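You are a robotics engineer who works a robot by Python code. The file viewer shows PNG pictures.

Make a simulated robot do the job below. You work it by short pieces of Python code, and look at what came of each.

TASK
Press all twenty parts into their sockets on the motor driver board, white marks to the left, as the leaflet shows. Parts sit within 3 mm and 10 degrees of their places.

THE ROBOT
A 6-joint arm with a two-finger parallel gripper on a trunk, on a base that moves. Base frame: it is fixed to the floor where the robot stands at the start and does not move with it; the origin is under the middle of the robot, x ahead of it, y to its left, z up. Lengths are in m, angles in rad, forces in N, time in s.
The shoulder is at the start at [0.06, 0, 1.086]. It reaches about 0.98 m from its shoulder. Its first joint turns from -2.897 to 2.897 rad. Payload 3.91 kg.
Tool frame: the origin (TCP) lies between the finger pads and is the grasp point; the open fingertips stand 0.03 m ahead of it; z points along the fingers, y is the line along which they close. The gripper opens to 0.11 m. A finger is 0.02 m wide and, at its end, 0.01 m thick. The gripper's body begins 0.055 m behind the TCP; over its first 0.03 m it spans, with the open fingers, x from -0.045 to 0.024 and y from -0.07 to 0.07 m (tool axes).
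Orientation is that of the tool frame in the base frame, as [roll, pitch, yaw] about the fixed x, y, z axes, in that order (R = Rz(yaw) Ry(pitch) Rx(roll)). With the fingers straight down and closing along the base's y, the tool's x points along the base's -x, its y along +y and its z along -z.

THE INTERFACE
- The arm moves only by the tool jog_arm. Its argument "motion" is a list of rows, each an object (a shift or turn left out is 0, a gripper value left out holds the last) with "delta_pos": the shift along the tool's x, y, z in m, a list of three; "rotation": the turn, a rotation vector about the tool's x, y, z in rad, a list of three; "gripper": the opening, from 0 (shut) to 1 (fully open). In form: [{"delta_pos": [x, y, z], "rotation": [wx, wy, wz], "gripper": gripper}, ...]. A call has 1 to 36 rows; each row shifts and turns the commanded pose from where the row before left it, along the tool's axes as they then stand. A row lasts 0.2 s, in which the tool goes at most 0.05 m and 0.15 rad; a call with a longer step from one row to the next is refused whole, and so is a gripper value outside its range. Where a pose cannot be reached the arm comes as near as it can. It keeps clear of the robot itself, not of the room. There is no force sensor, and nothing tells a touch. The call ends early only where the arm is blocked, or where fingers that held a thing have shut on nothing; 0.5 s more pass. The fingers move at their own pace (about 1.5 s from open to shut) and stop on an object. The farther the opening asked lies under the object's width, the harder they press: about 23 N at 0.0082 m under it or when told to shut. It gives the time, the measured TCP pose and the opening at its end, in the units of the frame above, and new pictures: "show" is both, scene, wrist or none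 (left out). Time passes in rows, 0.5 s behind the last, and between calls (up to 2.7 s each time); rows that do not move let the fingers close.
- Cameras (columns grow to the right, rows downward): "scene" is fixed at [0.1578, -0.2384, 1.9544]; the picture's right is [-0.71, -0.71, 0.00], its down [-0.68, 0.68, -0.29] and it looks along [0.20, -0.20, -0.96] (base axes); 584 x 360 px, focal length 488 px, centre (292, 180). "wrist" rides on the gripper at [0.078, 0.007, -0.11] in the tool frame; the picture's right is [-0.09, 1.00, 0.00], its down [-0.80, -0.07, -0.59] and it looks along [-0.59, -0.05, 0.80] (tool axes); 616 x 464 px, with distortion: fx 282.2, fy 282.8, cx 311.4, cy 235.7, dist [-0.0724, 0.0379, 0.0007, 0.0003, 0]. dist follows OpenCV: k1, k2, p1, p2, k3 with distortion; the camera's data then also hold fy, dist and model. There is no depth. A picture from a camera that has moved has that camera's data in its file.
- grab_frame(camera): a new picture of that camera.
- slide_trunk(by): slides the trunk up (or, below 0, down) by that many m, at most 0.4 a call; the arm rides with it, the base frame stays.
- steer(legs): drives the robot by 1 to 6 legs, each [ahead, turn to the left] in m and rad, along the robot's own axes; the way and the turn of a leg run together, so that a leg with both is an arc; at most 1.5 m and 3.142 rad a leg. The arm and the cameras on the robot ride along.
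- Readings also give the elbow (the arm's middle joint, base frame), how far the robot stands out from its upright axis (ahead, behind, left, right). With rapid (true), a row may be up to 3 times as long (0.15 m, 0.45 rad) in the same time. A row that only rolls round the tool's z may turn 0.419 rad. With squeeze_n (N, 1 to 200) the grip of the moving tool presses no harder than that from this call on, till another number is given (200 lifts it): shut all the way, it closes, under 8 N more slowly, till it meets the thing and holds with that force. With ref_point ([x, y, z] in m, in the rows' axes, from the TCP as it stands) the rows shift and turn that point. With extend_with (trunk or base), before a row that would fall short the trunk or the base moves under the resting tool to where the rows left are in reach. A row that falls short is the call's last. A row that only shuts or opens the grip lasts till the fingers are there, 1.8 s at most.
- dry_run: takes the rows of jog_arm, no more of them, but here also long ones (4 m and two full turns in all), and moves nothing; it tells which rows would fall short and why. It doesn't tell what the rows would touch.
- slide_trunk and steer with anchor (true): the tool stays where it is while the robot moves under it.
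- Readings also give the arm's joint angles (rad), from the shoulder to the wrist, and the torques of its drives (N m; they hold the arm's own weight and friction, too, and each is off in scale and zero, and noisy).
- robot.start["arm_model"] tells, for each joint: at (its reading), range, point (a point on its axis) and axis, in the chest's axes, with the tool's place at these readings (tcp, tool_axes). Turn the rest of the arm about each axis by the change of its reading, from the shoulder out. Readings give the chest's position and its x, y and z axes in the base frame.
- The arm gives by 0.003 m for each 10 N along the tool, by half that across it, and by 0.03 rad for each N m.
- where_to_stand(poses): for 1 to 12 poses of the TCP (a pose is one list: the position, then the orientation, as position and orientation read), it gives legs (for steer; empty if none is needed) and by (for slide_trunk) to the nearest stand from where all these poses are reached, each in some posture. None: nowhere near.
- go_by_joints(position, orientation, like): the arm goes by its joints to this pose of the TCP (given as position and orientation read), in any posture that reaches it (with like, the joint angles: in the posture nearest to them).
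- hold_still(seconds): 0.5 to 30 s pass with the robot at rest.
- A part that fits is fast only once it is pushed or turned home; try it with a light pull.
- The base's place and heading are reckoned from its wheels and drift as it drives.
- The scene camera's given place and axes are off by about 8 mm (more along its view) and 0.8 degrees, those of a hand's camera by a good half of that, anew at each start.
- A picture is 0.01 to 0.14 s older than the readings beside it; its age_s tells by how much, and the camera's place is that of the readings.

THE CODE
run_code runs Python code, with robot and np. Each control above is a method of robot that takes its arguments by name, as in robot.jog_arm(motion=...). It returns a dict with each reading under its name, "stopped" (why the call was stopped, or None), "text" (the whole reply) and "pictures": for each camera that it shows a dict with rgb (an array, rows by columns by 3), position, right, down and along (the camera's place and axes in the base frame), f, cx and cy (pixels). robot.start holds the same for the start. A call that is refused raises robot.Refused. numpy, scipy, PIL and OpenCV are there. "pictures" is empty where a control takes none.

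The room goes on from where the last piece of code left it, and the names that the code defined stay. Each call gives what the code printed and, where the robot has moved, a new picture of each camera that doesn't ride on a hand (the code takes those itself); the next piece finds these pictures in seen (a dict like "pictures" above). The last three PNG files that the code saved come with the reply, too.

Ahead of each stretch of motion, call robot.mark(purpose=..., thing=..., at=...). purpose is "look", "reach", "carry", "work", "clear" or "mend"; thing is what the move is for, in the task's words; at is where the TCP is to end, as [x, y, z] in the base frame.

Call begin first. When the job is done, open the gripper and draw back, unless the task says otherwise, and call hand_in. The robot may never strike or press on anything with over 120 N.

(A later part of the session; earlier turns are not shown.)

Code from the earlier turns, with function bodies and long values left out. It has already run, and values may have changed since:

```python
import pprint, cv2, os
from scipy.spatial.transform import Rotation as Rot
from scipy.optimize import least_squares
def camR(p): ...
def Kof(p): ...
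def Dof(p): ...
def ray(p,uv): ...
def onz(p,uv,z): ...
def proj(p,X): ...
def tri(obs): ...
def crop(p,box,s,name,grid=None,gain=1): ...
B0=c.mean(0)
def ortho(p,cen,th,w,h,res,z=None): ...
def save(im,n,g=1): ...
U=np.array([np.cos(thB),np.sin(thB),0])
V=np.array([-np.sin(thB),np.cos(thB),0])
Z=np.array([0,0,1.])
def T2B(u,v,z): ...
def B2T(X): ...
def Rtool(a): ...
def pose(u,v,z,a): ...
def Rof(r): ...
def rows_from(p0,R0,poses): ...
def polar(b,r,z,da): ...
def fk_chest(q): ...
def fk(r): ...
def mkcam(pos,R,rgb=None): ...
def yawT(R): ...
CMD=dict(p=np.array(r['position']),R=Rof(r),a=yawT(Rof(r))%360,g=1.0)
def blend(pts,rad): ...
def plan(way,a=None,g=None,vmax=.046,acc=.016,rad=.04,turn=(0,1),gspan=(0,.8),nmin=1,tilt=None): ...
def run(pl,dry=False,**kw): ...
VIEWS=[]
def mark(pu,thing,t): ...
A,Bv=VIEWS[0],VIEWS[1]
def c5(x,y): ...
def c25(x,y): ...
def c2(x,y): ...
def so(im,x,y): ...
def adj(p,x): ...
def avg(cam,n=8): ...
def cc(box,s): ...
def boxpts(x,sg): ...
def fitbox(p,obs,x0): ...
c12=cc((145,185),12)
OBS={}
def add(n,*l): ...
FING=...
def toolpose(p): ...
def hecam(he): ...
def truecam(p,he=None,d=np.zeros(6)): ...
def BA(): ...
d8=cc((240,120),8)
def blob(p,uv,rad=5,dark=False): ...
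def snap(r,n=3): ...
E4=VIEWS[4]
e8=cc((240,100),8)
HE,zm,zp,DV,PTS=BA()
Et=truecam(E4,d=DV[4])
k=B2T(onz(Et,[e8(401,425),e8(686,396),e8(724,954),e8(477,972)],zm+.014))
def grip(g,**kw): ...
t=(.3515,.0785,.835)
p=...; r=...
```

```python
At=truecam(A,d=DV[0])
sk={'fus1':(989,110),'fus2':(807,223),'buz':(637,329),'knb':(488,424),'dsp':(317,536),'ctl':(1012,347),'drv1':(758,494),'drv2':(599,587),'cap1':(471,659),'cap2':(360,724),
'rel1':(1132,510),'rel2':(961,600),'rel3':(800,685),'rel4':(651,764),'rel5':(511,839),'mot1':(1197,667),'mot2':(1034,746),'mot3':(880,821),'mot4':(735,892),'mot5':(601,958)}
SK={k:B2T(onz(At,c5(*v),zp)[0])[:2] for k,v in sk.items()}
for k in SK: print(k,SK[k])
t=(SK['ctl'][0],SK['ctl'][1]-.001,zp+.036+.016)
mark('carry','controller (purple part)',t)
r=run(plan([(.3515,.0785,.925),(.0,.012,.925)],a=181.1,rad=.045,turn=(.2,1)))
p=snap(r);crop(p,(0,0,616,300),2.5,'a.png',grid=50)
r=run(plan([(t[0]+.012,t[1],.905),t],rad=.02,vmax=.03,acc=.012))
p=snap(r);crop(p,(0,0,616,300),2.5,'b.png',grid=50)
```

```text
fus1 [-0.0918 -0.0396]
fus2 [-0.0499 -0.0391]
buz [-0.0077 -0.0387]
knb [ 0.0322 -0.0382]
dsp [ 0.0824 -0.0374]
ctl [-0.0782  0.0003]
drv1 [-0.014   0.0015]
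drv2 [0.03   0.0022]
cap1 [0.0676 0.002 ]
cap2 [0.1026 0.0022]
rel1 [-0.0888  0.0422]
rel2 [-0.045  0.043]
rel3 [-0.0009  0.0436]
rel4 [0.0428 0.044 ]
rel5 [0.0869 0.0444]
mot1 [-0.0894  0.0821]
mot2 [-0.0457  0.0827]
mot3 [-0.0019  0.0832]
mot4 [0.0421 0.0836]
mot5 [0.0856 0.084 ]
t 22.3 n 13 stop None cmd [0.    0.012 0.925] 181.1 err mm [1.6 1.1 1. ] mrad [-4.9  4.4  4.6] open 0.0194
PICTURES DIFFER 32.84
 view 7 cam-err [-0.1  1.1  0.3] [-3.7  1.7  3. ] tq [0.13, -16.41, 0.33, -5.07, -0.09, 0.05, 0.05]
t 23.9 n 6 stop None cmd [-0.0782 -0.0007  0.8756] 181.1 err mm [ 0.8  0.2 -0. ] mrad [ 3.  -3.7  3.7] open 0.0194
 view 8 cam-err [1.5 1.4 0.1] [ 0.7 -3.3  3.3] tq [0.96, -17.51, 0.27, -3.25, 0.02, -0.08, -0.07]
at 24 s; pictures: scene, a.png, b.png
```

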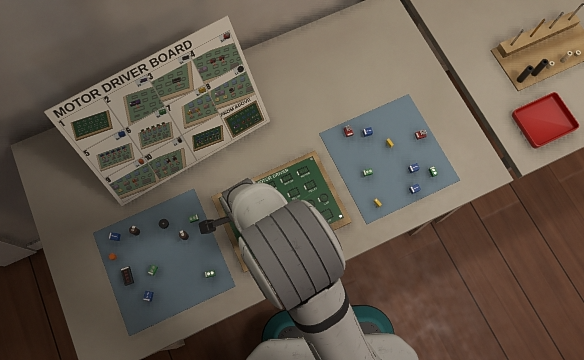

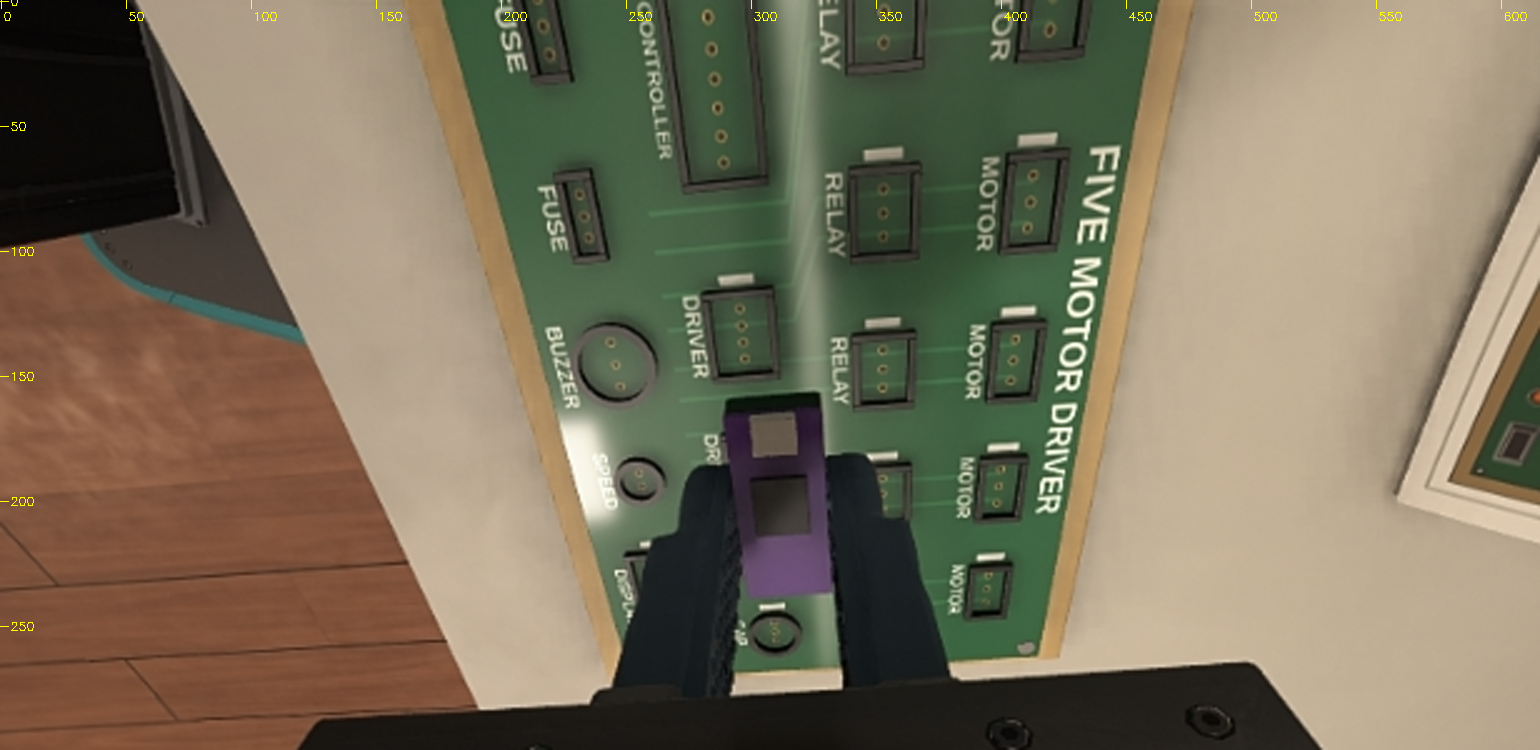

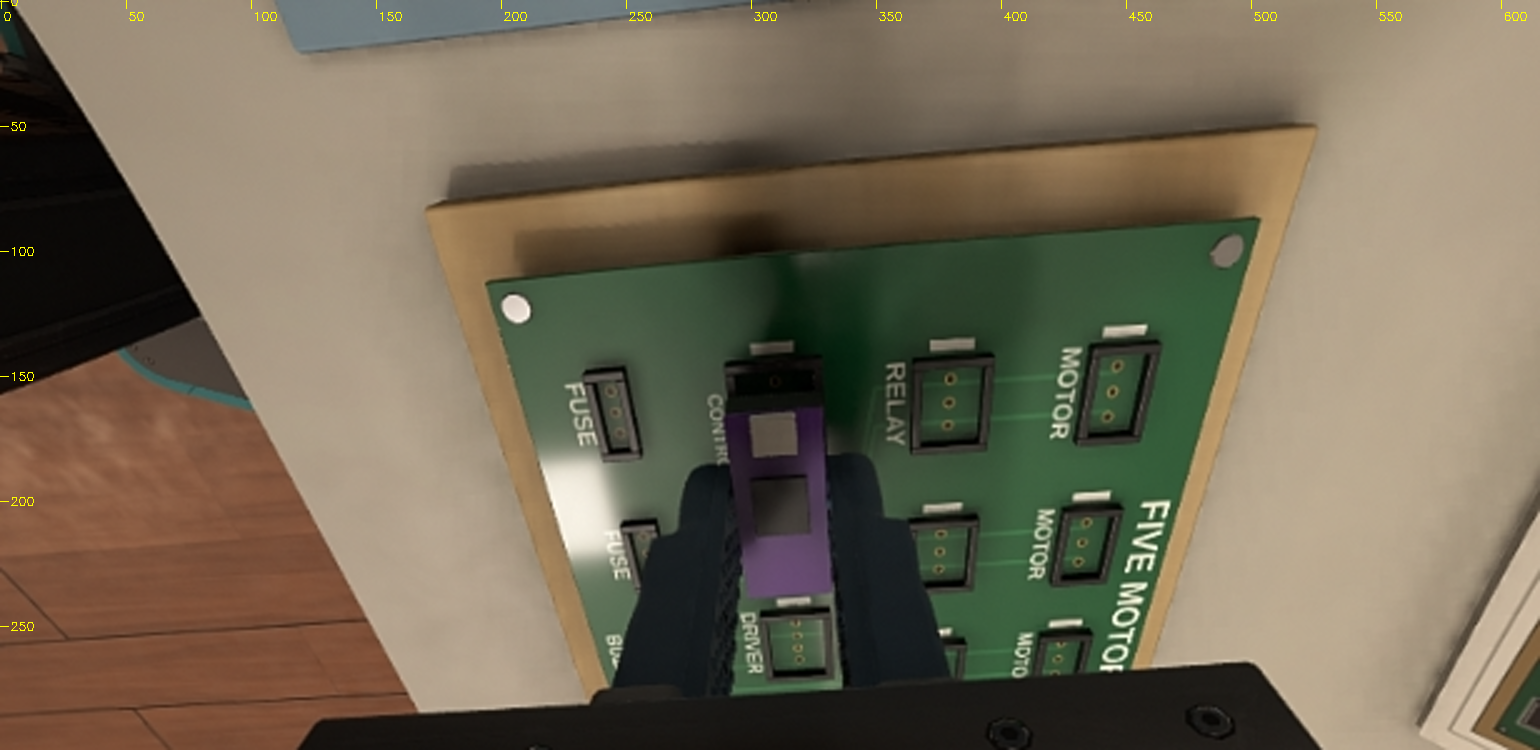

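```python
SOCK={'ctl':(-78,0),'drv1':(-14,0),'drv2':(30,0),'cap1':(68,0),'cap2':(103,0),'fus1':(-92,-40),'fus2':(-50,-40),'buz':(-8,-40),'knb':(32,-40),'dsp':(82,-40)}
for i in range(5): SOCK[f'rel{i+1}']=(-88+44*i,40);SOCK[f'mot{i+1}']=(-88+44*i,80)
def brd(xy,z=0,BP_=None):
    u0,v0,a,z0=BP if BP_ is None else BP_
    xy=np.array(xy,float).reshape(-1,2)*1e-3;c,s=np.cos(np.radians(a)),np.sin(np.radians(a))
    u=u0+c*xy[:,0]-s*xy[:,1];v=v0+s*xy[:,0]+c*xy[:,1]
    X=B0+u[:,None]*U+v[:,None]*V;X[:,2]=z0+np.array(z)*1e-3;return X
def tobrd(X):
    t=B2T(X);c,s=np.cos(np.radians(BP[2])),np.sin(np.radians(BP[2]));du=t[...,0]-BP[0];dv=t[...,1]-BP[1]
    return np.stack([c*du+s*dv,-s*du+c*dv,t[...,2]-BP[3]],-1)*1e3
s=least_squares(lambda x:(B2T(brd([SOCK[k] for k in SK],0,np.r_[x,zp]))[:,:2]-np.array(list(SK.values()))).ravel()*1e3,[0,0,0.]);BP=np.r_[s.x,zp];print(BP,np.abs(s.fun).max())
def bortho(cam,x0=-130,x1=130,y0=-65,y1=112,res=.25,z=0,img=None):
    xs=np.arange(x0,x1+1e-6,res);ys=np.arange(y1,y0-1e-6,-res);a,b=np.meshgrid(xs,ys)
    m=proj(cam,brd(np.c_[a.ravel(),b.ravel()],z)).reshape(len(ys),len(xs),2).astype(np.float32)
    return cv2.remap(cam['rgb'] if img is None else img,m[...,0],m[...,1],cv2.INTER_CUBIC),m
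def gridon(im,x0,y1,res,step=10):
    im=im.copy();H,W=im.shape[:2]
    for x in range(int(np.ceil(x0/step))*step,int(x0+W*res),step):
        X=int(round((x-x0)/res));cv2.line(im,(X,0),(X,8),(255,255,0));cv2.putText(im,str(x),(X-10,20),0,.35,(255,255,0))
    for y in range(int(np.ceil((y1-H*res)/step))*step,int(y1),step):
        Y=int(round((y1-y)/res));cv2.line(im,(0,Y),(8,Y),(255,255,0));cv2.putText(im,str(y),(10,Y+4),0,.35,(255,255,0))
    for k,(x,y) in SOCK.items(): cv2.drawMarker(im,(int(round((x-x0)/res)),int(round((y1-y)/res))),(255,0,0),0,6)
    return im
for i,n in ((0,'a'),(7,'b'),(8,'c')):
    im,_=bortho(truecam(VIEWS[i],d=DV.get(i,np.zeros(6))),res=1/6);save(gridon(im,-130,112,1/6),n+'.png',1.4)
```

```text
[-0.0004  0.0023  0.7261  0.8236] 1.4882508380969213
at 24 s; pictures: a.png, b.png, c.png
```

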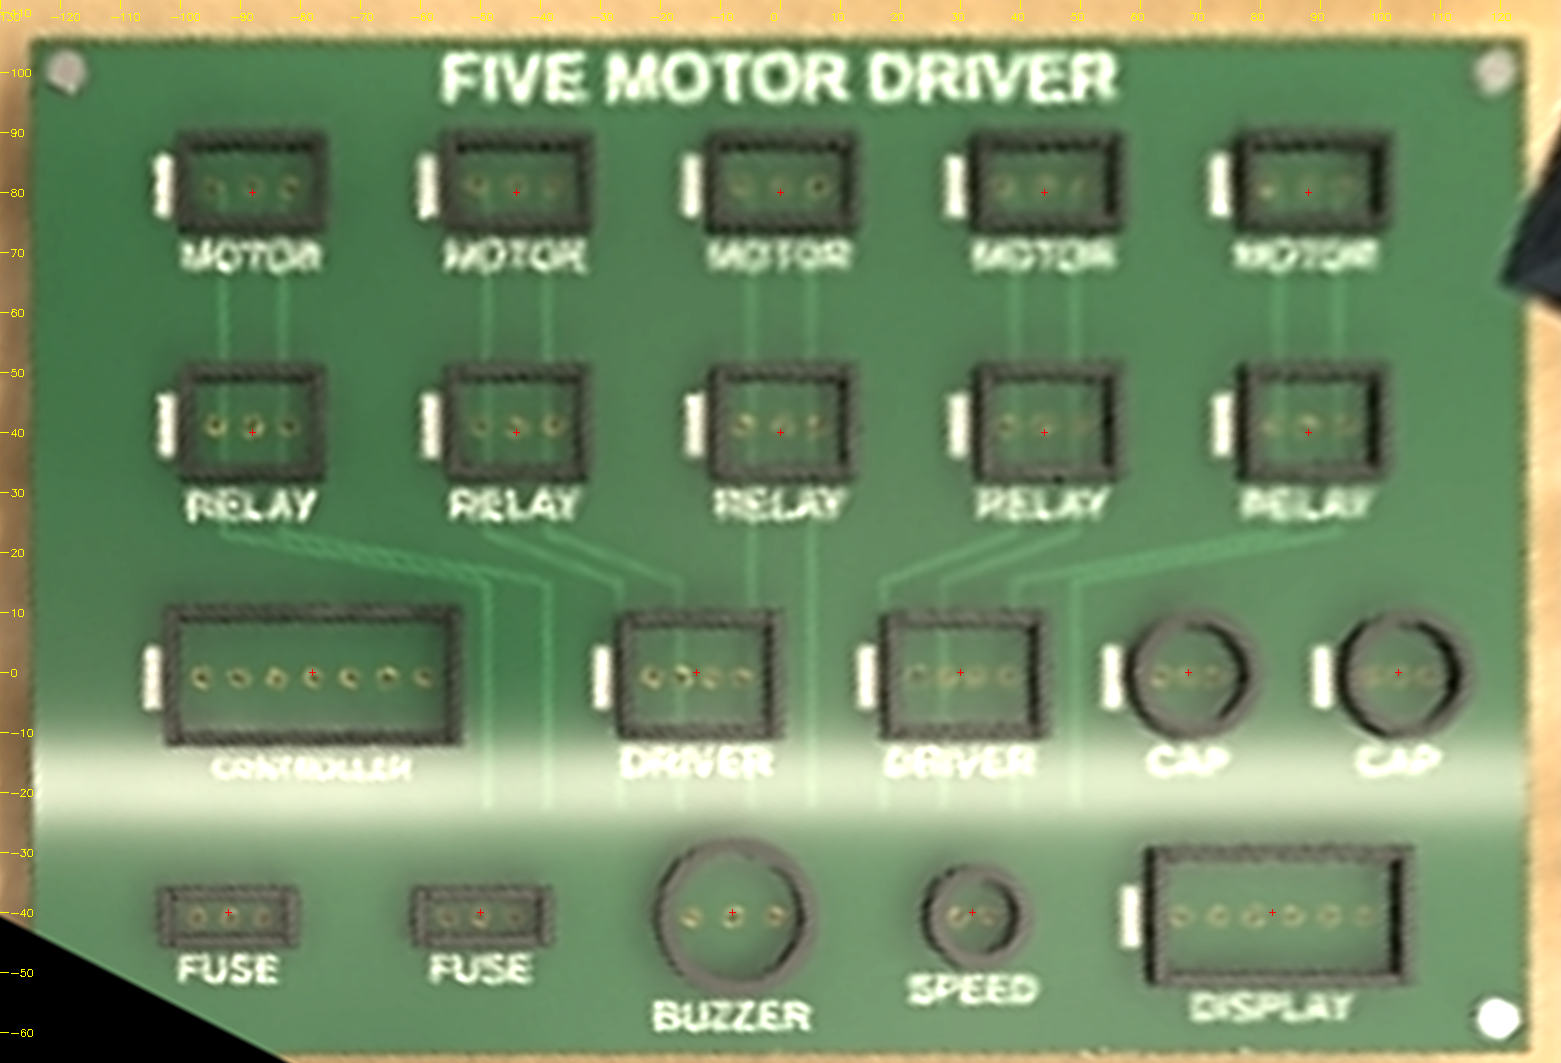

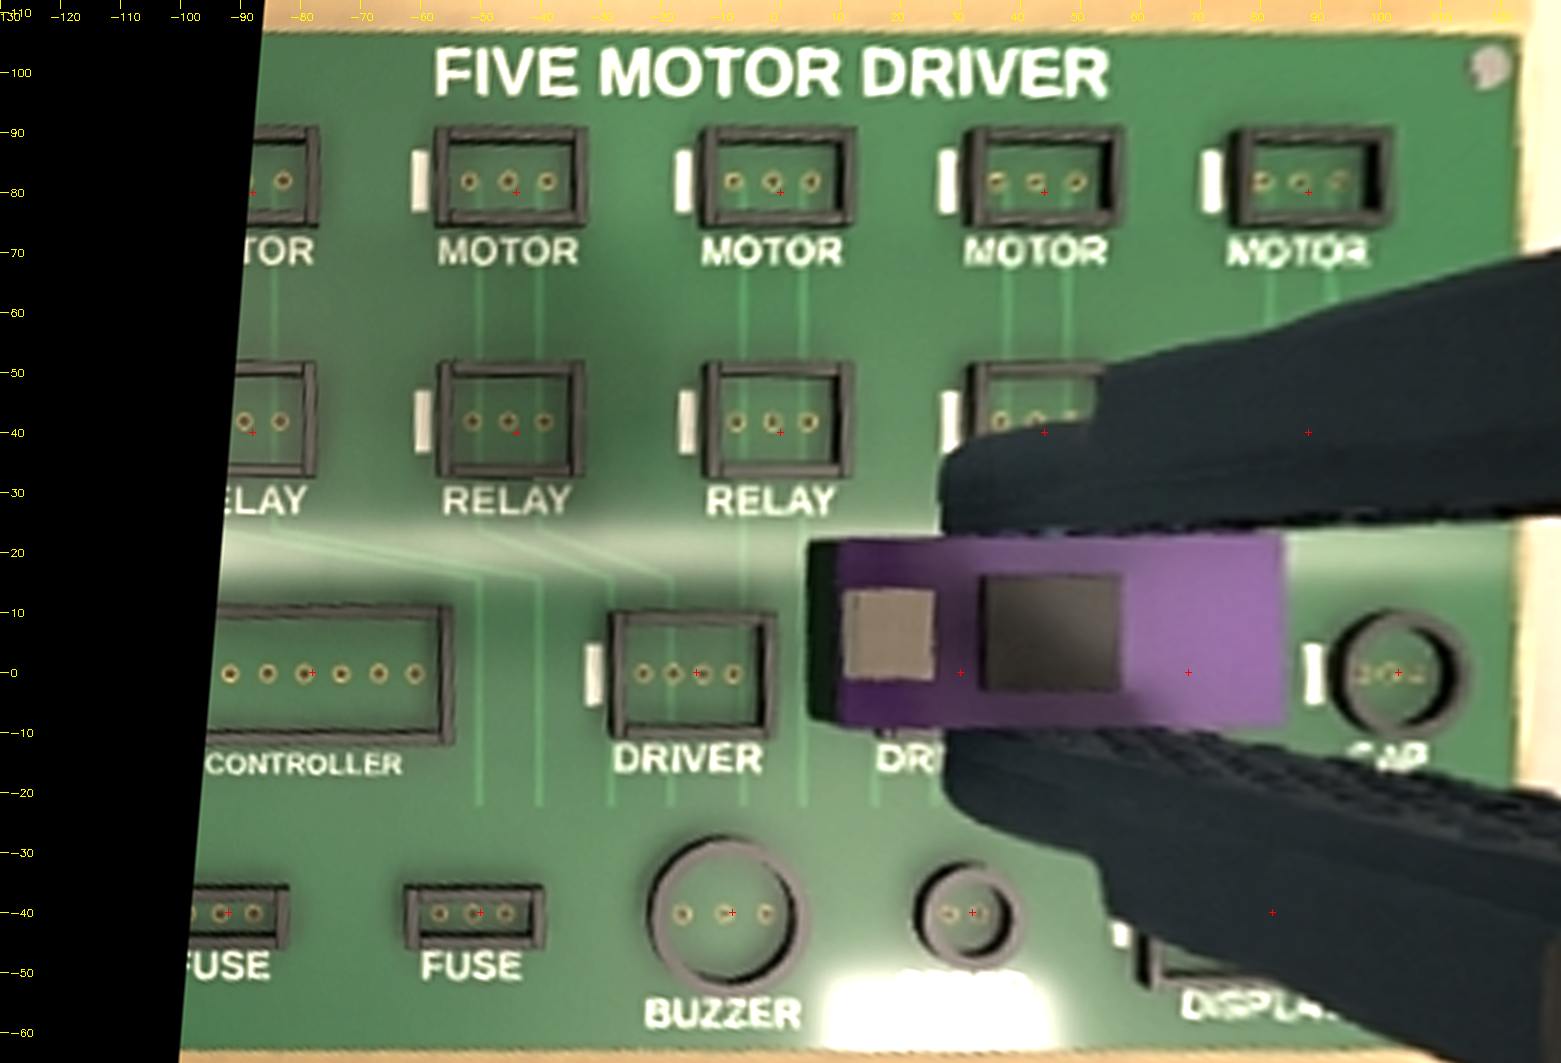

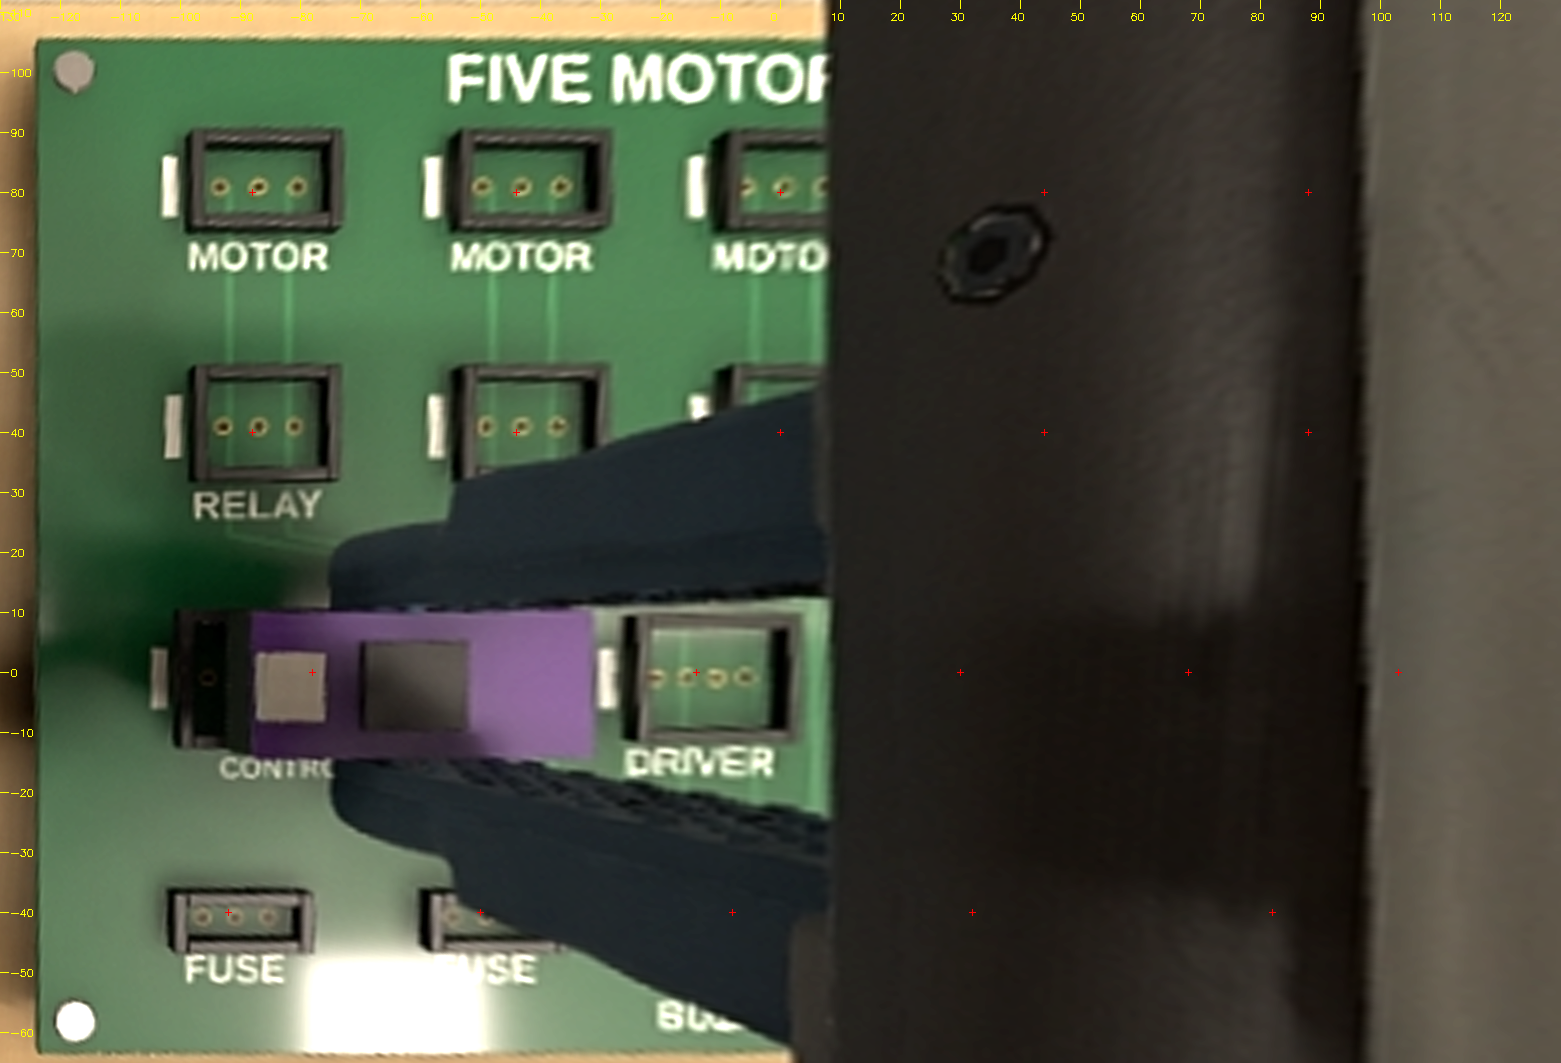

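```python
for i in range(5): SOCK[f'rel{i+1}']=(-88+44*i,42);SOCK[f'mot{i+1}']=(-88+44*i,82)
BP[1]-=.0007
PADS={'rel':(3,12),'mot':(3,13),'ctl':(7,37),'drv':(4,15),'cap':(3,8),'fus':(3,11),'buz':(3,14),'knb':(2,5),'dsp':(6,31)}
RES=.25
def synth(f,w,h):
    xs=np.arange(-w*20,w*20+1)/20;ys=np.arange(-h*20,h*20+1)/20;a,b=np.meshgrid(xs,ys)
    return cv2.GaussianBlur(f(a,b).astype(np.float32),(0,0),7)[::5,::5].copy()
Tpad=synth(lambda a,b:(np.hypot(a,b)<1.55)*1.-(np.hypot(a,b)<.8)*1.5,2,2)
Tmk=synth(lambda a,b:(abs(a)<1.25)&(abs(b)<5),2.25,6.5)
FEAT={}
for k,(x,y) in SOCK.items():
    n,sp=PADS[k[:3]]
    for j,dx in enumerate(np.linspace(-sp/2,sp/2,n)): FEAT[f'p_{k}_{j}']=[np.array([x+dx,y],float),Tpad]
    if k[:3] not in('fus','buz','knb'): FEAT[f'm_{k}']=[np.array([x-sp/2-8.3,y],float),Tmk]
def detect(cam,win=3.5,thr=.72):
    im,m=bortho(cam,-135,135,-70,115,RES,img=cam['rgb'][...,0].astype(np.float32));out={}
    w=int(win/RES)
    for k,(c,T) in FEAT.items():
        i=int(round((115-c[1])/RES));j=int(round((c[0]+135)/RES));h2,w2=T.shape[0]//2,T.shape[1]//2
        uv=m[i-h2:i+h2+1:2*h2,j-w2:j+w2+1:2*w2].reshape(-1,2)
        if uv.min()<2 or uv[:,0].max()>613 or uv[:,1].max()>400: continue
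        if uv[:,1].max()>292-.055*(uv[:,0].mean()-100) and 90<uv[:,0].mean()<550: continue
        S=im[i-h2-w:i+h2+w+1,j-w2-w:j+w2+w+1]
        R=cv2.matchTemplate(S,T,cv2.TM_CCOEFF_NORMED);a,b=np.unravel_index(R.argmax(),R.shape)
        if R[a,b]<(thr if k[0]=='p' else .85) or a in(0,2*w) or b in(0,2*w) or S[a:a+2*h2+1,b:b+2*w2+1].std()<3: continue
        da=.5*(R[a-1,b]-R[a+1,b])/(R[a-1,b]-2*R[a,b]+R[a+1,b]);db=.5*(R[a,b-1]-R[a,b+1])/(R[a,b-1]-2*R[a,b]+R[a,b+1])
        xy=np.array([(j-w+b+db)*RES-135,115-(i-w+a+da)*RES]);out[k]=(proj(cam,brd(xy))[0],xy,R[a,b])
    return out
def fused(p):
    t,R=toolpose(p);r=p['r']
    return np.r_[(Rof(r)*R.inv()).as_rotvec()/2,(np.array(r['position'])-t)/2]
def locate(p,verbose=True):
    d0=fused(p);d=d0.copy()
    for it,win in enumerate((3.5,1.)):
        det=detect(truecam(p,d=d),win)
        ks=[k for k in det if it or k[0]!='p'] 
        if len(ks)<4: ks=list(det)
        X=brd([FEAT[k][0] for k in ks]);uv=np.array([det[k][0] for k in ks])
        if it==0:
            sh=np.median([det[k][1]-FEAT[k][0] for k in ks],0);d[3:]-=brd(sh)[0]-brd([0,0])[0]
        def res(d):
            e=(proj(truecam(p,d=d),X)-uv).ravel()/.15
            return np.r_[np.sign(e)*np.sqrt(4*np.log1p(e*e/4)),(d-d0)/[.003,.003,.003,.002,.002,.0015]]
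        s=least_squares(res,d,x_scale=.001);d=s.x
    e=np.linalg.norm(proj(truecam(p,d=d),X)-uv,axis=1)
    t,R=toolpose(p);p['d']=d;p['det']=det;p['t']=t+d[3:];p['R']=Rot.from_rotvec(d[:3])*R;p['n']=int((e<.4).sum())
    if verbose: print(' loc',p['i'],'n',len(ks),p['n'],'med',np.round(np.median(e),2),'d-d0',np.round((d-d0)*1e3,1),'tcp',np.round(tobrd(p['t']),2))
    return p
for i in (0,1,7,8): locate(VIEWS[i])
def cut(i,x,y,w,h):
    cam=truecam(VIEWS[i],d=VIEWS[i]['d']);return bortho(cam,x-w,x+w,y-h,y+h,RES,img=cam['rgb'][...,0].astype(np.float32))[0]
for typ,src,dy,ws in (('mot','mot2',-12,(-6.5,6.5)),('rel','rel2',-13.5,(-6,6)),('drv','drv1',-14.5,(-7,7)),('fus','fus2',-9,(-4,4)),('buz','buz',-17,(-7,7)),('ctl','ctl',-15.25,(-9,0,10))):
    for dx in ws:
        T=cut(7,SOCK[src][0]+dx,SOCK[src][1]+dy,6.5,3)
        for k in SOCK:
            if k[:3]==typ: FEAT[f't_{k}_{dx}']=[np.array(SOCK[k])+[dx,dy],T]
for x in range(-51,52,17): FEAT[f't_title{x}']=[np.array([x,100.]),cut(7,x,100,8.5,5)]
T=cut(1,103,-14.25,8,3)
for k in('cap1','cap2'): FEAT['t_'+k]=[np.array(SOCK[k])+[0,-14.25],T]
for i in (0,1,7,8):
    p=locate(VIEWS[i]);det=detect(truecam(p,d=p['d']),1.)
    print({k:tuple(np.round(v[1]-FEAT[k][0],2).tolist()) for k,v in det.items() if i==7 or k[0]=='m' or np.abs(v[1]-FEAT[k][0]).max()>.25})
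```

```text
loc 0 n 28 28 med 0.1 d-d0 [-1.1 -0.   0.3  0.5 -0.2  0.5] tcp [-49.    35.78 233.36]
 loc 1 n 13 10 med 0.1 d-d0 [ 0.2  0.5 -1.6 -0.   0.2  0.7] tcp [160.9   56.51 163.43]
 loc 7 n 46 46 med 0.12 d-d0 [-0.8  1.3 -0.7 -0.4 -0.2 -0.3] tcp [  1.62  11.13 101.72]
 loc 8 n 26 26 med 0.12 d-d0 [-2.9  2.  -1.5  1.2  0.6  0.5] tcp [-77.63   0.3   52.59]
 loc 0 n 42 42 med 0.09 d-d0 [-0.4 -0.9  0.3  0.3 -0.4  0.6] tcp [-48.78  35.64 233.44]
{'m_ctl': (-0.05, -0.11), 'm_drv1': (-0.01, -0.14), 'm_drv2': (0.1, -0.03), 'm_cap1': (-0.44, -0.19), 'm_cap2': (-0.36, -0.14), 'p_dsp_4': (0.26, 0.19), 'm_dsp': (0.11, -0.04), 'm_rel1': (-0.07, 0.19), 'm_mot1': (-0.08, 0.14), 'm_rel2': (-0.0, 0.01), 'm_mot2': (-0.02, -0.11), 'm_rel3': (0.04, 0.15), 'm_mot3': (0.04, -0.02), 'm_rel4': (0.04, -0.01), 'm_mot4': (0.02, -0.16), 'm_rel5': (0.06, 0.07), 'm_mot5': (0.08, -0.08)}
 loc 1 n 19 16 med 0.09 d-d0 [ 0.   0.5 -1.9 -0.   0.2  0.7] tcp [160.89  56.48 163.49]
{'p_cap2_0': (-0.42, -0.01), 'p_cap2_2': (0.43, 0.06), 'm_cap2': (-0.47, -0.14), 'm_rel5': (0.05, -0.1), 'm_mot5': (0.04, 0.03)}
 loc 7 n 73 73 med 0.08 d-d0 [-0.7  1.3 -0.7 -0.4 -0.2 -0.3] tcp [  1.63  11.13 101.72]
{'p_ctl_2': (0.08, 0.06), 'p_ctl_3': (0.01, -0.01), 'p_ctl_4': (0.0, -0.03), 'p_ctl_5': (0.09, 0.03), 'p_ctl_6': (-0.07, -0.03), 'p_drv1_0': (0.01, 0.0), 'p_drv1_1': (0.02, 0.02), 'p_drv1_2': (-0.02, -0.1), 'p_drv1_3': (-0.0, -0.06), 'm_drv1': (-0.04, -0.23), 'm_cap2': (-0.26, -0.08), 'p_fus1_1': (0.01, 0.02), 'p_fus1_2': (0.05, 0.07), 'p_fus2_0': (0.04, 0.07), 'p_fus2_1': (0.11, 0.03), 'p_fus2_2': (-0.02, 0.03), 'p_buz_0': (0.05, -0.1), 'p_buz_1': (0.06, -0.01), 'p_buz_2': (-0.03, -0.06), 'p_knb_0': (0.02, -0.15), 'p_knb_1': (-0.04, -0.06), 'p_rel1_2': (-0.06, 0.03), 'p_mot1_2': (-0.05, 0.06), 'p_rel2_0': (0.07,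 0.04), 'p_rel2_1': (-0.04, 0.03), 'p_rel2_2': (-0.08, -0.02), 'm_rel2': (-0.02, -0.0), 'p_mot2_0': (0.01, -0.04), 'p_mot2_1': (-0.04, 0.06), 'p_mot2_2': (-0.09, 0.01), 'm_mot2': (-0.02, 0.08), 'p_rel3_0': (0.06, -0.08), 'p_rel3_1': (0.03, -0.06), 'p_rel3_2': (-0.09, -0.06), 'm_rel3': (0.03, -0.09), 'p_mot3_0': (0.04, -0.01), 'p_mot3_1': (0.02, 0.03), 'p_mot3_2': (-0.18, -0.06), 'm_mot3': (-0.05, 0.05), 'p_rel4_0': (0.12, 0.2), 'm_rel4': (-0.1, 0.11), 'p_mot4_1': (-0.14, -0.09), 'p_mot4_2': (0.05, -0.04), 'm_mot4': (-0.03, 0.03), 'p_mot5_1': (0.02, -0.09), 'm_mot5': (0.11, 0.01), 't_mot2_-6.5': (-0.0, -0.0), 't_mot3_-6.5': (-0.03, -0.0), 't_mot4_-6.5': (-0.09, 0.01), 't_mot2_6.5': (0.0, -0.0), 't_mot3_6.5': (0.03, -0.03), 't_mot4_6.5': (0.06, 0.02), 't_rel2_-6': (-0.0, 0.0), 't_rel3_-6': (0.13, 0.01), 't_rel1_6': (0.01, 0.0), 't_rel2_6': (-0.0, 0.0), 't_rel3_6': (0.12, 0.03), 't_drv1_-7': (-0.0, -0.01), 't_drv1_7': (-0.0, -0.01), 't_fus2_-4': (-0.0, -0.01), 't_fus1_4': (0.02, 0.04), 't_fus2_4': (-0.0, -0.0), 't_buz_-7': (-0.01, -0.01), 't_buz_7': (-0.01, -0.01), 't_ctl_0': (-0.01, -0.0), 't_ctl_10': (-0.0, -0.0), 't_title-51': (-0.0, 0.0), 't_title-34': (-0.0, 0.0), 't_title-17': (0.0, 0.0), 't_title0': (-0.0, -0.0), 't_title17': (-0.0, -0.0), 't_title34': (-0.0, -0.0), 't_title51': (-0.01, -0.0)}
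 loc 8 n 40 39 med 0.08 d-d0 [-3.   1.6 -1.1  1.1  0.7  0.5] tcp [-77.63   0.27  52.58]
{'m_ctl': (0.07, -0.23), 'm_drv1': (-0.06, -0.13), 'm_rel1': (-0.02, -0.07), 'm_mot1': (-0.08, 0.1), 'm_rel2': (-0.1, -0.03), 'm_mot2': (-0.12, -0.01), 'm_mot3': (0.01, 0.04)}
at 24 s; pictures: none, as the robot has not moved
```

```python
for k in('cap1','cap2'):
    FEAT[f'p_{k}_0'][0][0]-=.5;FEAT[f'p_{k}_2'][0][0]+=.5;FEAT['m_'+k][0][0]-=.45
f8=cc((240,130),8)
add('F_f1',(5,f8(246,73),.2),(6,f8(238,80),.2));add('F_f2',(5,f8(454,50),.2),(6,f8(450,56),.2))
add('F_c1',(5,f8(693,255)));add('F_c2',(5,f8(732,844)));add('F_c3',(5,f8(476,417)));add('F_c4',(5,f8(616,403)));add('F_c5',(5,f8(649,479)))
def BA(maxv=30):
    names=list(OBS);bv=[p['i'] for p in VIEWS if 'det' in p and not p.get('load')][:maxv];vs=sorted({o[0] for n in names for o in OBS[n]}|set(bv))
    X0=np.array([tri([(VIEWS[o[0]],o[1]) for o in OBS[n]])[0] for n in names])
    per={v:[(i,o[1],o[2]) for i,n in enumerate(names) for o in OBS[n] if o[0]==v] for v in vs}
    per={v:(np.array([o[0] for o in l]),np.array([o[1] for o in l]),np.array([o[2] for o in l])) for v,l in per.items() if l}
    bo={}
    for v in bv:
        p=VIEWS[v];xy=np.array([FEAT[k][0] for k in p['det']]);uv=np.array([d[0] for d in p['det'].values()])
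        ok=np.linalg.norm(proj(truecam(p,d=p['d']),brd(xy))-uv,axis=1)<.35;bo[v]=(xy[ok],uv[ok])
    iM=[i for i,n in enumerate(names) if n[0]=='M'];iP=[i for i,n in enumerate(names) if n[0]=='P']
    F3=np.array([f[0] for f in FING]);F2=np.array([f[1] for f in FING]);D0=np.array([fused(VIEWS[v]) for v in vs])
    def res(x):
        he=x[:6];zM=x[6];bp=x[7:11]*[1,1,100,1];fo=x[11:16];D=x[16:16+6*len(vs)].reshape(-1,6);X=x[16+6*len(vs):].reshape(-1,3)
        o=[he[:3]/.006,he[3:]/.004,fo/[.0005,.0005,.0007,.0005,.0005],(D/np.array([.001]*3+[.0005]*3)).ravel(),(X[iM,2]-zM)/.0002,(X[iP,2]-bp[3])/.0002]
        for j,v in enumerate(vs):
            cam=truecam(VIEWS[v],he,D[j]+D0[j])
            if v in per: i,uv,sg=per[v];o.append(((proj(cam,X[i])-uv)/sg[:,None]).ravel())
            if v in bo: o.append((proj(cam,brd(bo[v][0],0,bp))-bo[v][1]).ravel()/.12)
        G=F3+fo[:3]+np.sign(F3)*[fo[3],fo[4],0]
        o.append((proj(mkcam(*hecam(he)),G)-F2).ravel()/.3)
        return np.concatenate(o)
    s=least_squares(res,np.r_[HE,zm,BP/[1,1,100,1],np.zeros(5+6*len(vs)),X0.ravel()],x_scale=.001,max_nfev=8)
    sd=np.sqrt(np.diag(np.linalg.inv(s.jac.T@s.jac)))
    print('cost',2*s.cost,len(s.fun)-len(s.x));print('he',s.x[:6]*1e3,sd[:6]*1e3);print('zm,bp',s.x[6:11],sd[6:11]);print('fing',s.x[11:16]*1e3)
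    D=s.x[16:16+6*len(vs)].reshape(-1,6);print('D rms',np.sqrt((D**2).mean(0))*1e3)
    return s.x[:6],s.x[6],s.x[7:11]*[1,1,100,1],dict(zip(vs,D+D0)),dict(zip(names,s.x[16+6*len(vs):].reshape(-1,3))),s.x[11:16]
HE,zm,BP,DV,PTS,FO=BA();zp=BP[3]
print({k:round((PTS[k][2]-zm)*1e3,1) for k in PTS if k[0]=='F'})
p=locate(VIEWS[8]);print(yawT(p['R'])-BP[2],p['R'].apply([0,0,1])@U,p['R'].apply([0,0,1])@V)
print('grasp z over mat',toolpose(VIEWS[6])[0][2]+DV[6][5]-zm)
crop(p,(260,125,360,275),8,'a.png',grid=10,gain=2.2)
```

```text
cost 240.450734212294 444
he [ 1.985  -7.9306  2.1924  2.0676 -0.0949 -1.0904] [0.713  0.7331 1.0714 0.4122 0.4022 0.8168]
zm,bp [ 0.8    -0.0006  0.0014  0.0075  0.8234] [0.001  0.0004 0.0004 0.0006 0.0008]
fing [-0.0044 -0.0852  0.0472  0.0883  0.601 ]
D rms [0.5728 0.5343 0.6002 0.5328 0.3125 0.3385]
{'F_screwFR': np.float64(24.4), 'F_screwBR': np.float64(24.0), 'F_woodFR': np.float64(9.1), 'F_woodBR': np.float64(7.7), 'F_s1': np.float64(17.5), 'F_s2': np.float64(17.8), 'F_tm': np.float64(17.9), 'F_rm': np.float64(20.5), 'F_rc1': np.float64(20.4), 'F_rc2': np.float64(21.0), 'F_f1': np.float64(18.8), 'F_f2': np.float64(18.8), 'F_c1': np.float64(9.8), 'F_c2': np.float64(11.8), 'F_c3': np.float64(14.2), 'F_c4': np.float64(13.8), 'F_c5': np.float64(12.7), 'F_ra': np.float64(19.7), 'F_rcm': np.float64(21.0)}
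 loc 8 n 40 39 med 0.09 d-d0 [-1.8  1.2 -0.4  0.8  0.7  0.2] tcp [-77.4    0.23  52.51]
-179.4761976783092 -0.0008626736816989873 0.0021392685183936953
grasp z over mat 0.03721212891007408
at 24 s; pictures: a.png
```

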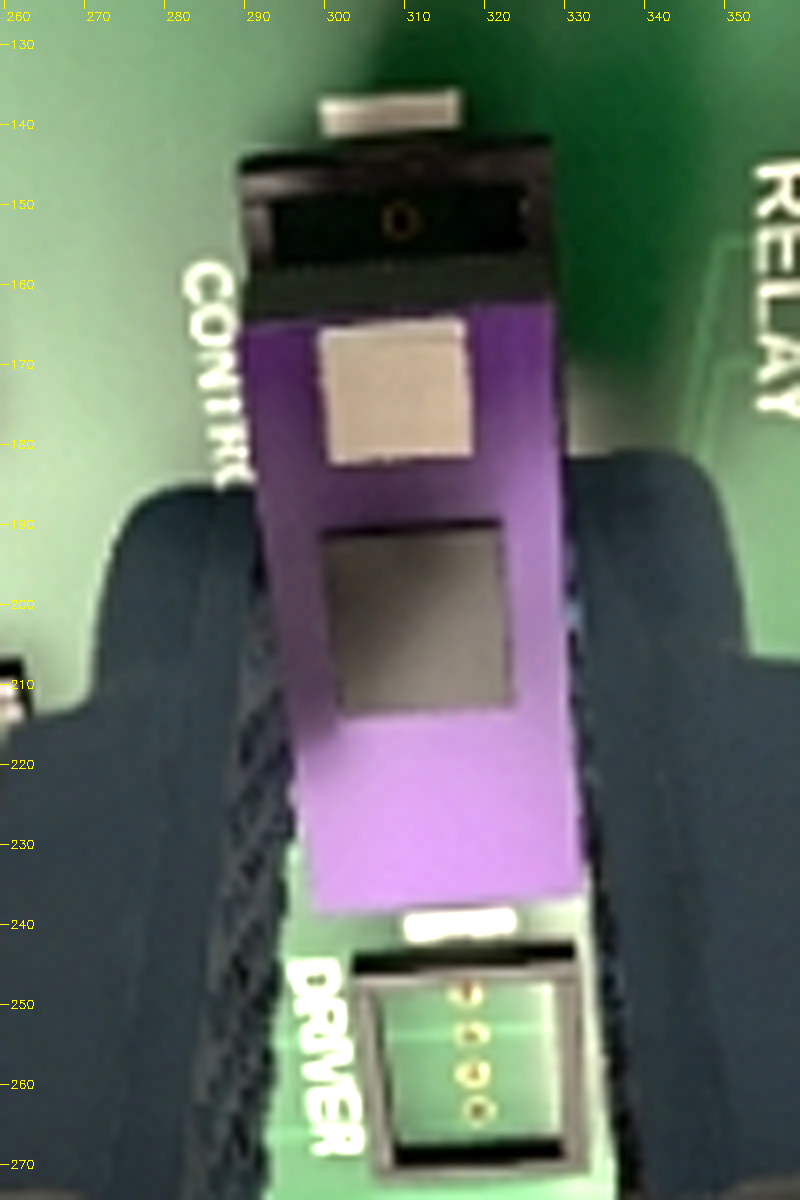

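```python
from scipy.ndimage import map_coordinates, gaussian_filter1d
def edge_find(img,P,Nn,rng):
    ts=np.arange(-rng-1,rng+1.01,.1);Q=P[:,None,:]+ts[None,:,None]*Nn[:,None,:];Tn=Nn[:,::-1]*[1,-1]
    pr=0
    for o in(-1,0,1):
        QQ=Q+o*Tn[:,None,:];pr=pr+np.stack([map_coordinates(img[...,c],[QQ[...,1],QQ[...,0]],order=1,mode='nearest') for c in range(3)],-1)/3
    g=np.linalg.norm(gaussian_filter1d(pr,5,axis=1,order=1,mode='nearest'),axis=2)*10
    gw=g*np.exp(-.5*(ts/(rng*2.5))**2);gw[:,np.abs(ts)>rng]=0
    j=gw.argmax(1)
    for _ in range(3):
        ii=np.arange(len(j));j=np.clip(j+(g[ii,j+1]>g[ii,j])*1-(g[ii,j-1]>g[ii,j])*1,1,len(ts)-2)
    st_=g[np.arange(len(j)),j];ok=(np.abs(ts[j])<rng-.05)&(st_>5)
    return P+ts[j][:,None]*Nn,ok
def box_edges(cpos,L,W,z0,z1,n=9):
    """edges in normalised part coordinates (sx,sy,sz), visible from cpos (part frame)"""
    E=[];t=np.linspace(-.75,.75,n)
    for s in(1,-1):
        E.append((f'tx{s}',[(s,a,1) for a in t],(0,1,0)));E.append((f'ty{s}',[(a,s,1) for a in t],(1,0,0)))
        if (s*cpos[0]-L/2)/(cpos[2]-z1)*(z1-z0)>.002: E.append((f'bx{s}',[(s,a,0) for a in t],(0,1,0)))
        if (s*cpos[1]-W/2)/(cpos[2]-z1)*(z1-z0)>.002: E.append((f'by{s}',[(a,s,0) for a in t],(1,0,0)))
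    return E
def bx(x,S):
    u,v,a,L,W,z0,z1=x;S=np.array(S,float);a=np.radians(a);ex=np.cos(a)*U+np.sin(a)*V;ey=-np.sin(a)*U+np.cos(a)*V
    return T2B(u,v,zm)+S[:,:1]*L/2*ex+S[:,1:2]*W/2*ey+(z0+S[:,2:]*(z1-z0))*Z
def fit_multi(cams,x0,free,skip=(),rngs=(2.5,1.5,1.2)):
    x=np.array(x0,float);free=list(free)
    for rng in rngs:
        obs=[]
        for ci,cam in enumerate(cams):
            a=np.radians(x[2]);d=cam['position']-T2B(x[0],x[1],zm);cp=[d@(np.cos(a)*U+np.sin(a)*V),d@(-np.sin(a)*U+np.cos(a)*V),d[2]]
            img=cam['rgb'].astype(np.float32)
            for nm,S,dr in box_edges(cp,*x[3:]):
                if nm in skip or (ci,nm) in skip: continue
                S=np.array(S);P=proj(cam,bx(x,S));T=proj(cam,bx(x,S+np.array(dr)*.01))-P;T/=np.linalg.norm(T,axis=1,keepdims=True);N=T[:,::-1]*[1,-1]
                Q,ok=edge_find(img,P,N,rng)
                if ok.sum()>2: obs.append((cam,S[ok],Q[ok],N[ok],(ci,nm)))
        def res(y):
            z=x.copy();z[free]=y;return np.concatenate([((proj(c,bx(z,S))-Q)*N).sum(1) for c,S,Q,N,_ in obs])
        s=least_squares(res,x[free],loss='cauchy',f_scale=.3,x_scale=np.array([1e-3,1e-3,1,1e-3,1e-3,1e-3,1e-3])[free]);x[free]=s.x
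    return x,{k:round(float(np.median(((proj(c,bx(x,S))-Q)*N).sum(1))),2) for c,S,Q,N,k in obs}
tc=lambda i: truecam(VIEWS[i],d=DV[i])
mm=np.array([1e3,1e3,1,1e3,1e3,1e3,1e3])
for nm,vs,x0 in (('relB',(1,2,3,4,5),[.3372,-.019,178,.02,.015,.005,.0205]),('fusA',(2,3,4,5),[.3142,.0644,98,.0195,.007,.004,.0188]),('terB',(1,2,3,4,5),[.3771,-.0462,88,.021,.012,.004,.0172]),('ctl',(4,5),[.3516,.0786,187.8,.046,.02,.004,.014])):
    x,e=fit_multi([tc(i) for i in vs],x0,range(7));print(nm,np.round(x*mm,2),e)
for i,x0 in ((2,[.3633,.1031,184.5]),(3,[.3508,.0796,187.7]),(4,[.3516,.0786,187.8]),(5,[.3516,.0786,187.8]),(6,[.3516,.080,187.6])):
    x,e=fit_multi([tc(i)],x0+[.046,.02,.004,.014],range(6));print(i,np.round(x*mm,2),e)
crop(VIEWS[7],(260,20,440,115),8,'a.png',gain=1.8)
```

```text
relB [337.5  -19.38 176.78  20.3   15.67   2.32  20.09] {(0, 'tx1'): -0.21, (0, 'ty1'): 0.22, (0, 'bx1'): 0.09, (0, 'tx-1'): -0.21, (0, 'ty-1'): 0.76, (1, 'tx1'): 0.08, (1, 'ty1'): 0.19, (1, 'bx1'): 0.59, (1, 'tx-1'): 0.19, (1, 'ty-1'): 0.4, (1, 'by-1'): 0.59, (2, 'tx1'): -0.61, (2, 'ty1'): -0.32, (2, 'bx1'): -0.37, (2, 'tx-1'): -0.42, (2, 'ty-1'): -0.07, (2, 'by-1'): -0.32, (3, 'tx1'): -0.03, (3, 'ty1'): -0.29, (3, 'bx1'): 0.09, (3, 'tx-1'): -0.23, (3, 'ty-1'): -0.09, (3, 'by-1'): 0.01, (4, 'tx1'): 0.29, (4, 'ty1'): 0.11, (4, 'bx1'): 0.41, (4, 'tx-1'): 0.29, (4, 'ty-1'): 0.11, (4, 'by-1'): -0.09}
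fusA [314.16  64.29  98.07  19.86   6.72   3.3   18.55] {(0, 'tx1'): 0.1, (0, 'ty1'): -0.01, (0, 'bx1'): -0.1, (0, 'tx-1'): 0.0, (0, 'ty-1'): -0.01, (1, 'tx1'): 0.01, (1, 'ty1'): 0.29, (1, 'bx1'): 0.1, (1, 'by1'): -0.1, (1, 'tx-1'): 0.0, (1, 'ty-1'): -0.0, (2, 'tx1'): -0.09, (2, 'ty1'): 0.1, (2, 'by1'): 0.1, (2, 'tx-1'): 0.01, (2, 'ty-1'): 0.1, (3, 'tx1'): 0.71, (3, 'ty1'): -0.1, (3, 'by1'): -0.1, (3, 'tx-1'): 0.01, (3, 'ty-1'): -0.2}
terB [376.95 -46.84  86.62  21.12  12.65   2.04  17.44] {(0, 'tx1'): 0.0, (0, 'ty1'): -0.1, (0, 'bx1'): -0.01, (0, 'by1'): 0.22, (0, 'tx-1'): 0.02, (0, 'ty-1'): -0.01, (1, 'tx1'): 0.13, (1, 'ty1'): -0.07, (1, 'bx1'): 0.6, (1, 'by1'): -0.34, (1, 'tx-1'): 0.07, (1, 'ty-1'): -0.09, (2, 'tx1'): -0.48, (2, 'ty1'): 0.54, (2, 'bx1'): 0.0, (2, 'tx-1'): -0.44, (2, 'ty-1'): 0.8, (3, 'tx1'): -0.09, (3, 'ty1'): -0.15, (3, 'bx1'): -0.1, (3, 'by1'): 0.58, (3, 'tx-1'): -0.13, (3, 'ty-1'): 0.18, (4, 'tx1'): 0.0, (4, 'ty1'): -0.7, (4, 'bx1'): 0.18, (4, 'by1'): 0.07, (4, 'tx-1'): 0.25, (4, 'ty-1'): -0.6}
ctl [353.57  78.53 187.92  47.48  20.52   0.8   10.71] {(0, 'tx1'): -0.2, (0, 'ty1'): -0.0, (0, 'bx1'): -0.2, (0, 'tx-1'): 0.1, (0, 'ty-1'): 0.1, (1, 'tx1'): -0.0, (1, 'ty1'): -0.0, (1, 'bx1'): 0.09, (1, 'tx-1'): -0.1, (1, 'ty-1'): -0.0}
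2 [363.95 103.16 184.06  46.35  19.74   4.25  14.  ] {(0, 'tx1'): -0.0, (0, 'ty1'): 0.01, (0, 'tx-1'): 0.0, (0, 'ty-1'): 0.01, (0, 'by-1'): -0.0}
3 [351.58  79.56 188.02  46.14  19.8    3.92  14.  ] {(0, 'tx1'): -0.05, (0, 'ty1'): -0.29, (0, 'bx1'): -0.0, (0, 'tx-1'): 0.01, (0, 'ty-1'): 0.01}
4 [351.86  78.48 188.    46.3   20.16   4.19  14.  ] {(0, 'tx1'): 0.01, (0, 'ty1'): -0.0, (0, 'bx1'): -0.01, (0, 'tx-1'): -0.0, (0, 'ty-1'): 0.01}
5 [351.65  78.45 187.84  46.46  19.95   4.28  14.  ] {(0, 'tx1'): -0.01, (0, 'ty1'): 0.01, (0, 'bx1'): -0.0, (0, 'tx-1'): 0.0, (0, 'ty-1'): 0.02}
6 [351.91  79.76 187.51  46.77  20.18   4.15  14.  ] {(0, 'tx1'): 0.02, (0, 'ty1'): 0.02, (0, 'bx1'): 0.01, (0, 'tx-1'): -0.01, (0, 'ty-1'): 0.04}
at 24 s; pictures: a.png
```

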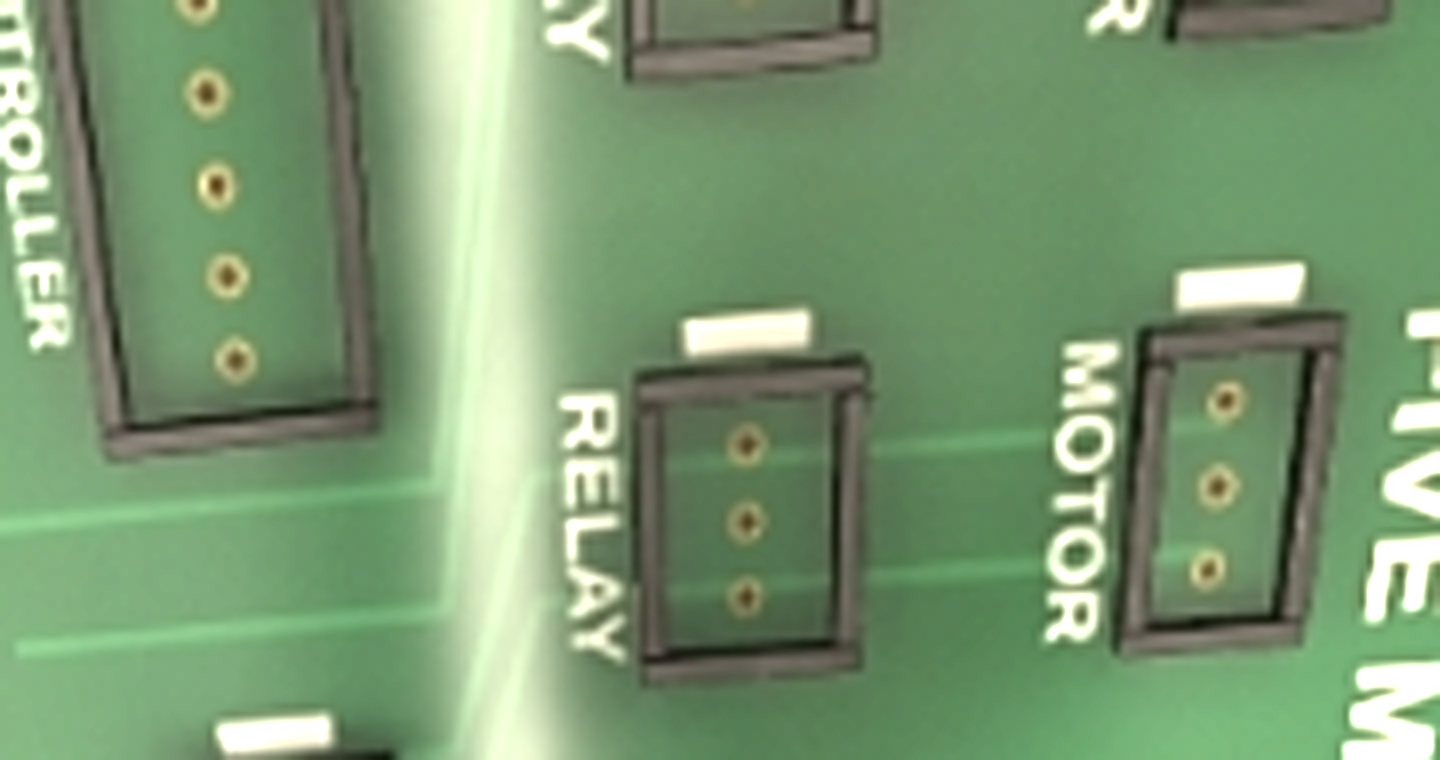

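```python
def tp(i):
    t,R=toolpose(VIEWS[i]);d=DV[i];return t+d[3:],Rot.from_rotvec(d[:3])*R
t6,R6=tp(6)
OFF=R6.inv().apply(T2B(.3518,.07976,zm)-t6);DA=(187.55-yawT(R6)+180)%360-180;print(OFF,DA)
def foot(p):
    f=tobrd(p['t']+p['R'].apply(OFF));a=(yawT(p['R'])+DA-BP[2]+90)%180-90
    return f,a
def jac(r):
    q=np.array(r['joint angles']);p0,_=fk_chest(q);C=np.array(r['chest axes']).T
    return np.array([C@(fk_chest(q+np.eye(7)[i]*1e-5)[0]-p0)/1e-5 for i in range(7)])
def fz(r,r0):
    J=jac(r)[[1,3]];d=(np.array(r['joint torques'])-r0['joint torques'])[[1,3]]
    rad=J[0,:2]/np.linalg.norm(J[0,:2]);return float(-np.linalg.solve(np.c_[J[:,:2]@rad,J[:,2]],d)[1])
def aim(p,sock,z):
    f,a=foot(p);d=brd(SOCK[sock],z)[0]-brd(f[:2],f[2])[0]
    return tuple(B2T(CMD['p']+d)),CMD['a']-a
def look(r,sock):
    p=locate(snap(r));f,a=foot(p);print('  foot off',np.round(f-np.r_[SOCK[sock],0],2),'yaw',round(a,2));return p
p=VIEWS[8];print(foot(p))
t,a=aim(p,'ctl',5.5);mark('carry','controller (purple part)',(t[0],t[1],t[2]-.0055))
r=run(plan([t],a=a,vmax=.006,acc=.006));p=look(r,'ctl');rfree=r
crop(p,(260,125,360,275),6,'a.png',grid=10,gain=2.2)
t,a=aim(p,'ctl',-1)
r=run(plan([t],a=a,vmax=.003,acc=.004));p=look(r,'ctl');p['load']=1;print(fz(r,rfree))
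crop(p,(260,125,360,275),6,'b.png',grid=10,gain=2.2)
```

```text
[ 0.0002 -0.0002  0.0372] 0.0036147461398741143
(array([-77.6649,   0.0692,  15.2989]), np.float64(0.5274170678306689))
t 24.9 n 3 stop None cmd [-0.0786 -0.0008  0.8658] 180.6 err mm [ 0.2  1.  -0.4] mrad [-0.2 -3.7  3.9] open 0.0194
 view 9 cam-err [2.1 1.2 0.1] [-0.3 -3.5  3.1] tq [1.0, -17.99, 0.31, -4.03, -0.04, -0.03, -0.02]
 loc 9 n 36 36 med 0.07 d-d0 [0.2 1.1 0.8 0.  0.7 0.3] tcp [-77.45  -0.31  42.59]
  foot off [ 0.28 -0.46  5.38] yaw 0.07
t 25.8 n 3 stop None cmd [-0.0788 -0.0003  0.8594] 180.5 err mm [2.1 1.1 0.3] mrad [-1.5 -1.2  5. ] open 0.0194
 view 10 cam-err [ 1.3  1.4 -0.5] [ 0.6 -1.8  3.9] tq [-0.99, -17.12, 0.38, -4.0, 0.16, -0.26, 0.04]
 loc 10 n 35 35 med 0.06 d-d0 [ 0.5 -1.1  0.9 -0.2  0.3  0.3] tcp [-76.77   0.18  36.2 ]
  foot off [ 0.96  0.03 -1.01] yaw 0.06
2.5206454189427143
at 26 s; pictures: scene, a.png, b.png
```

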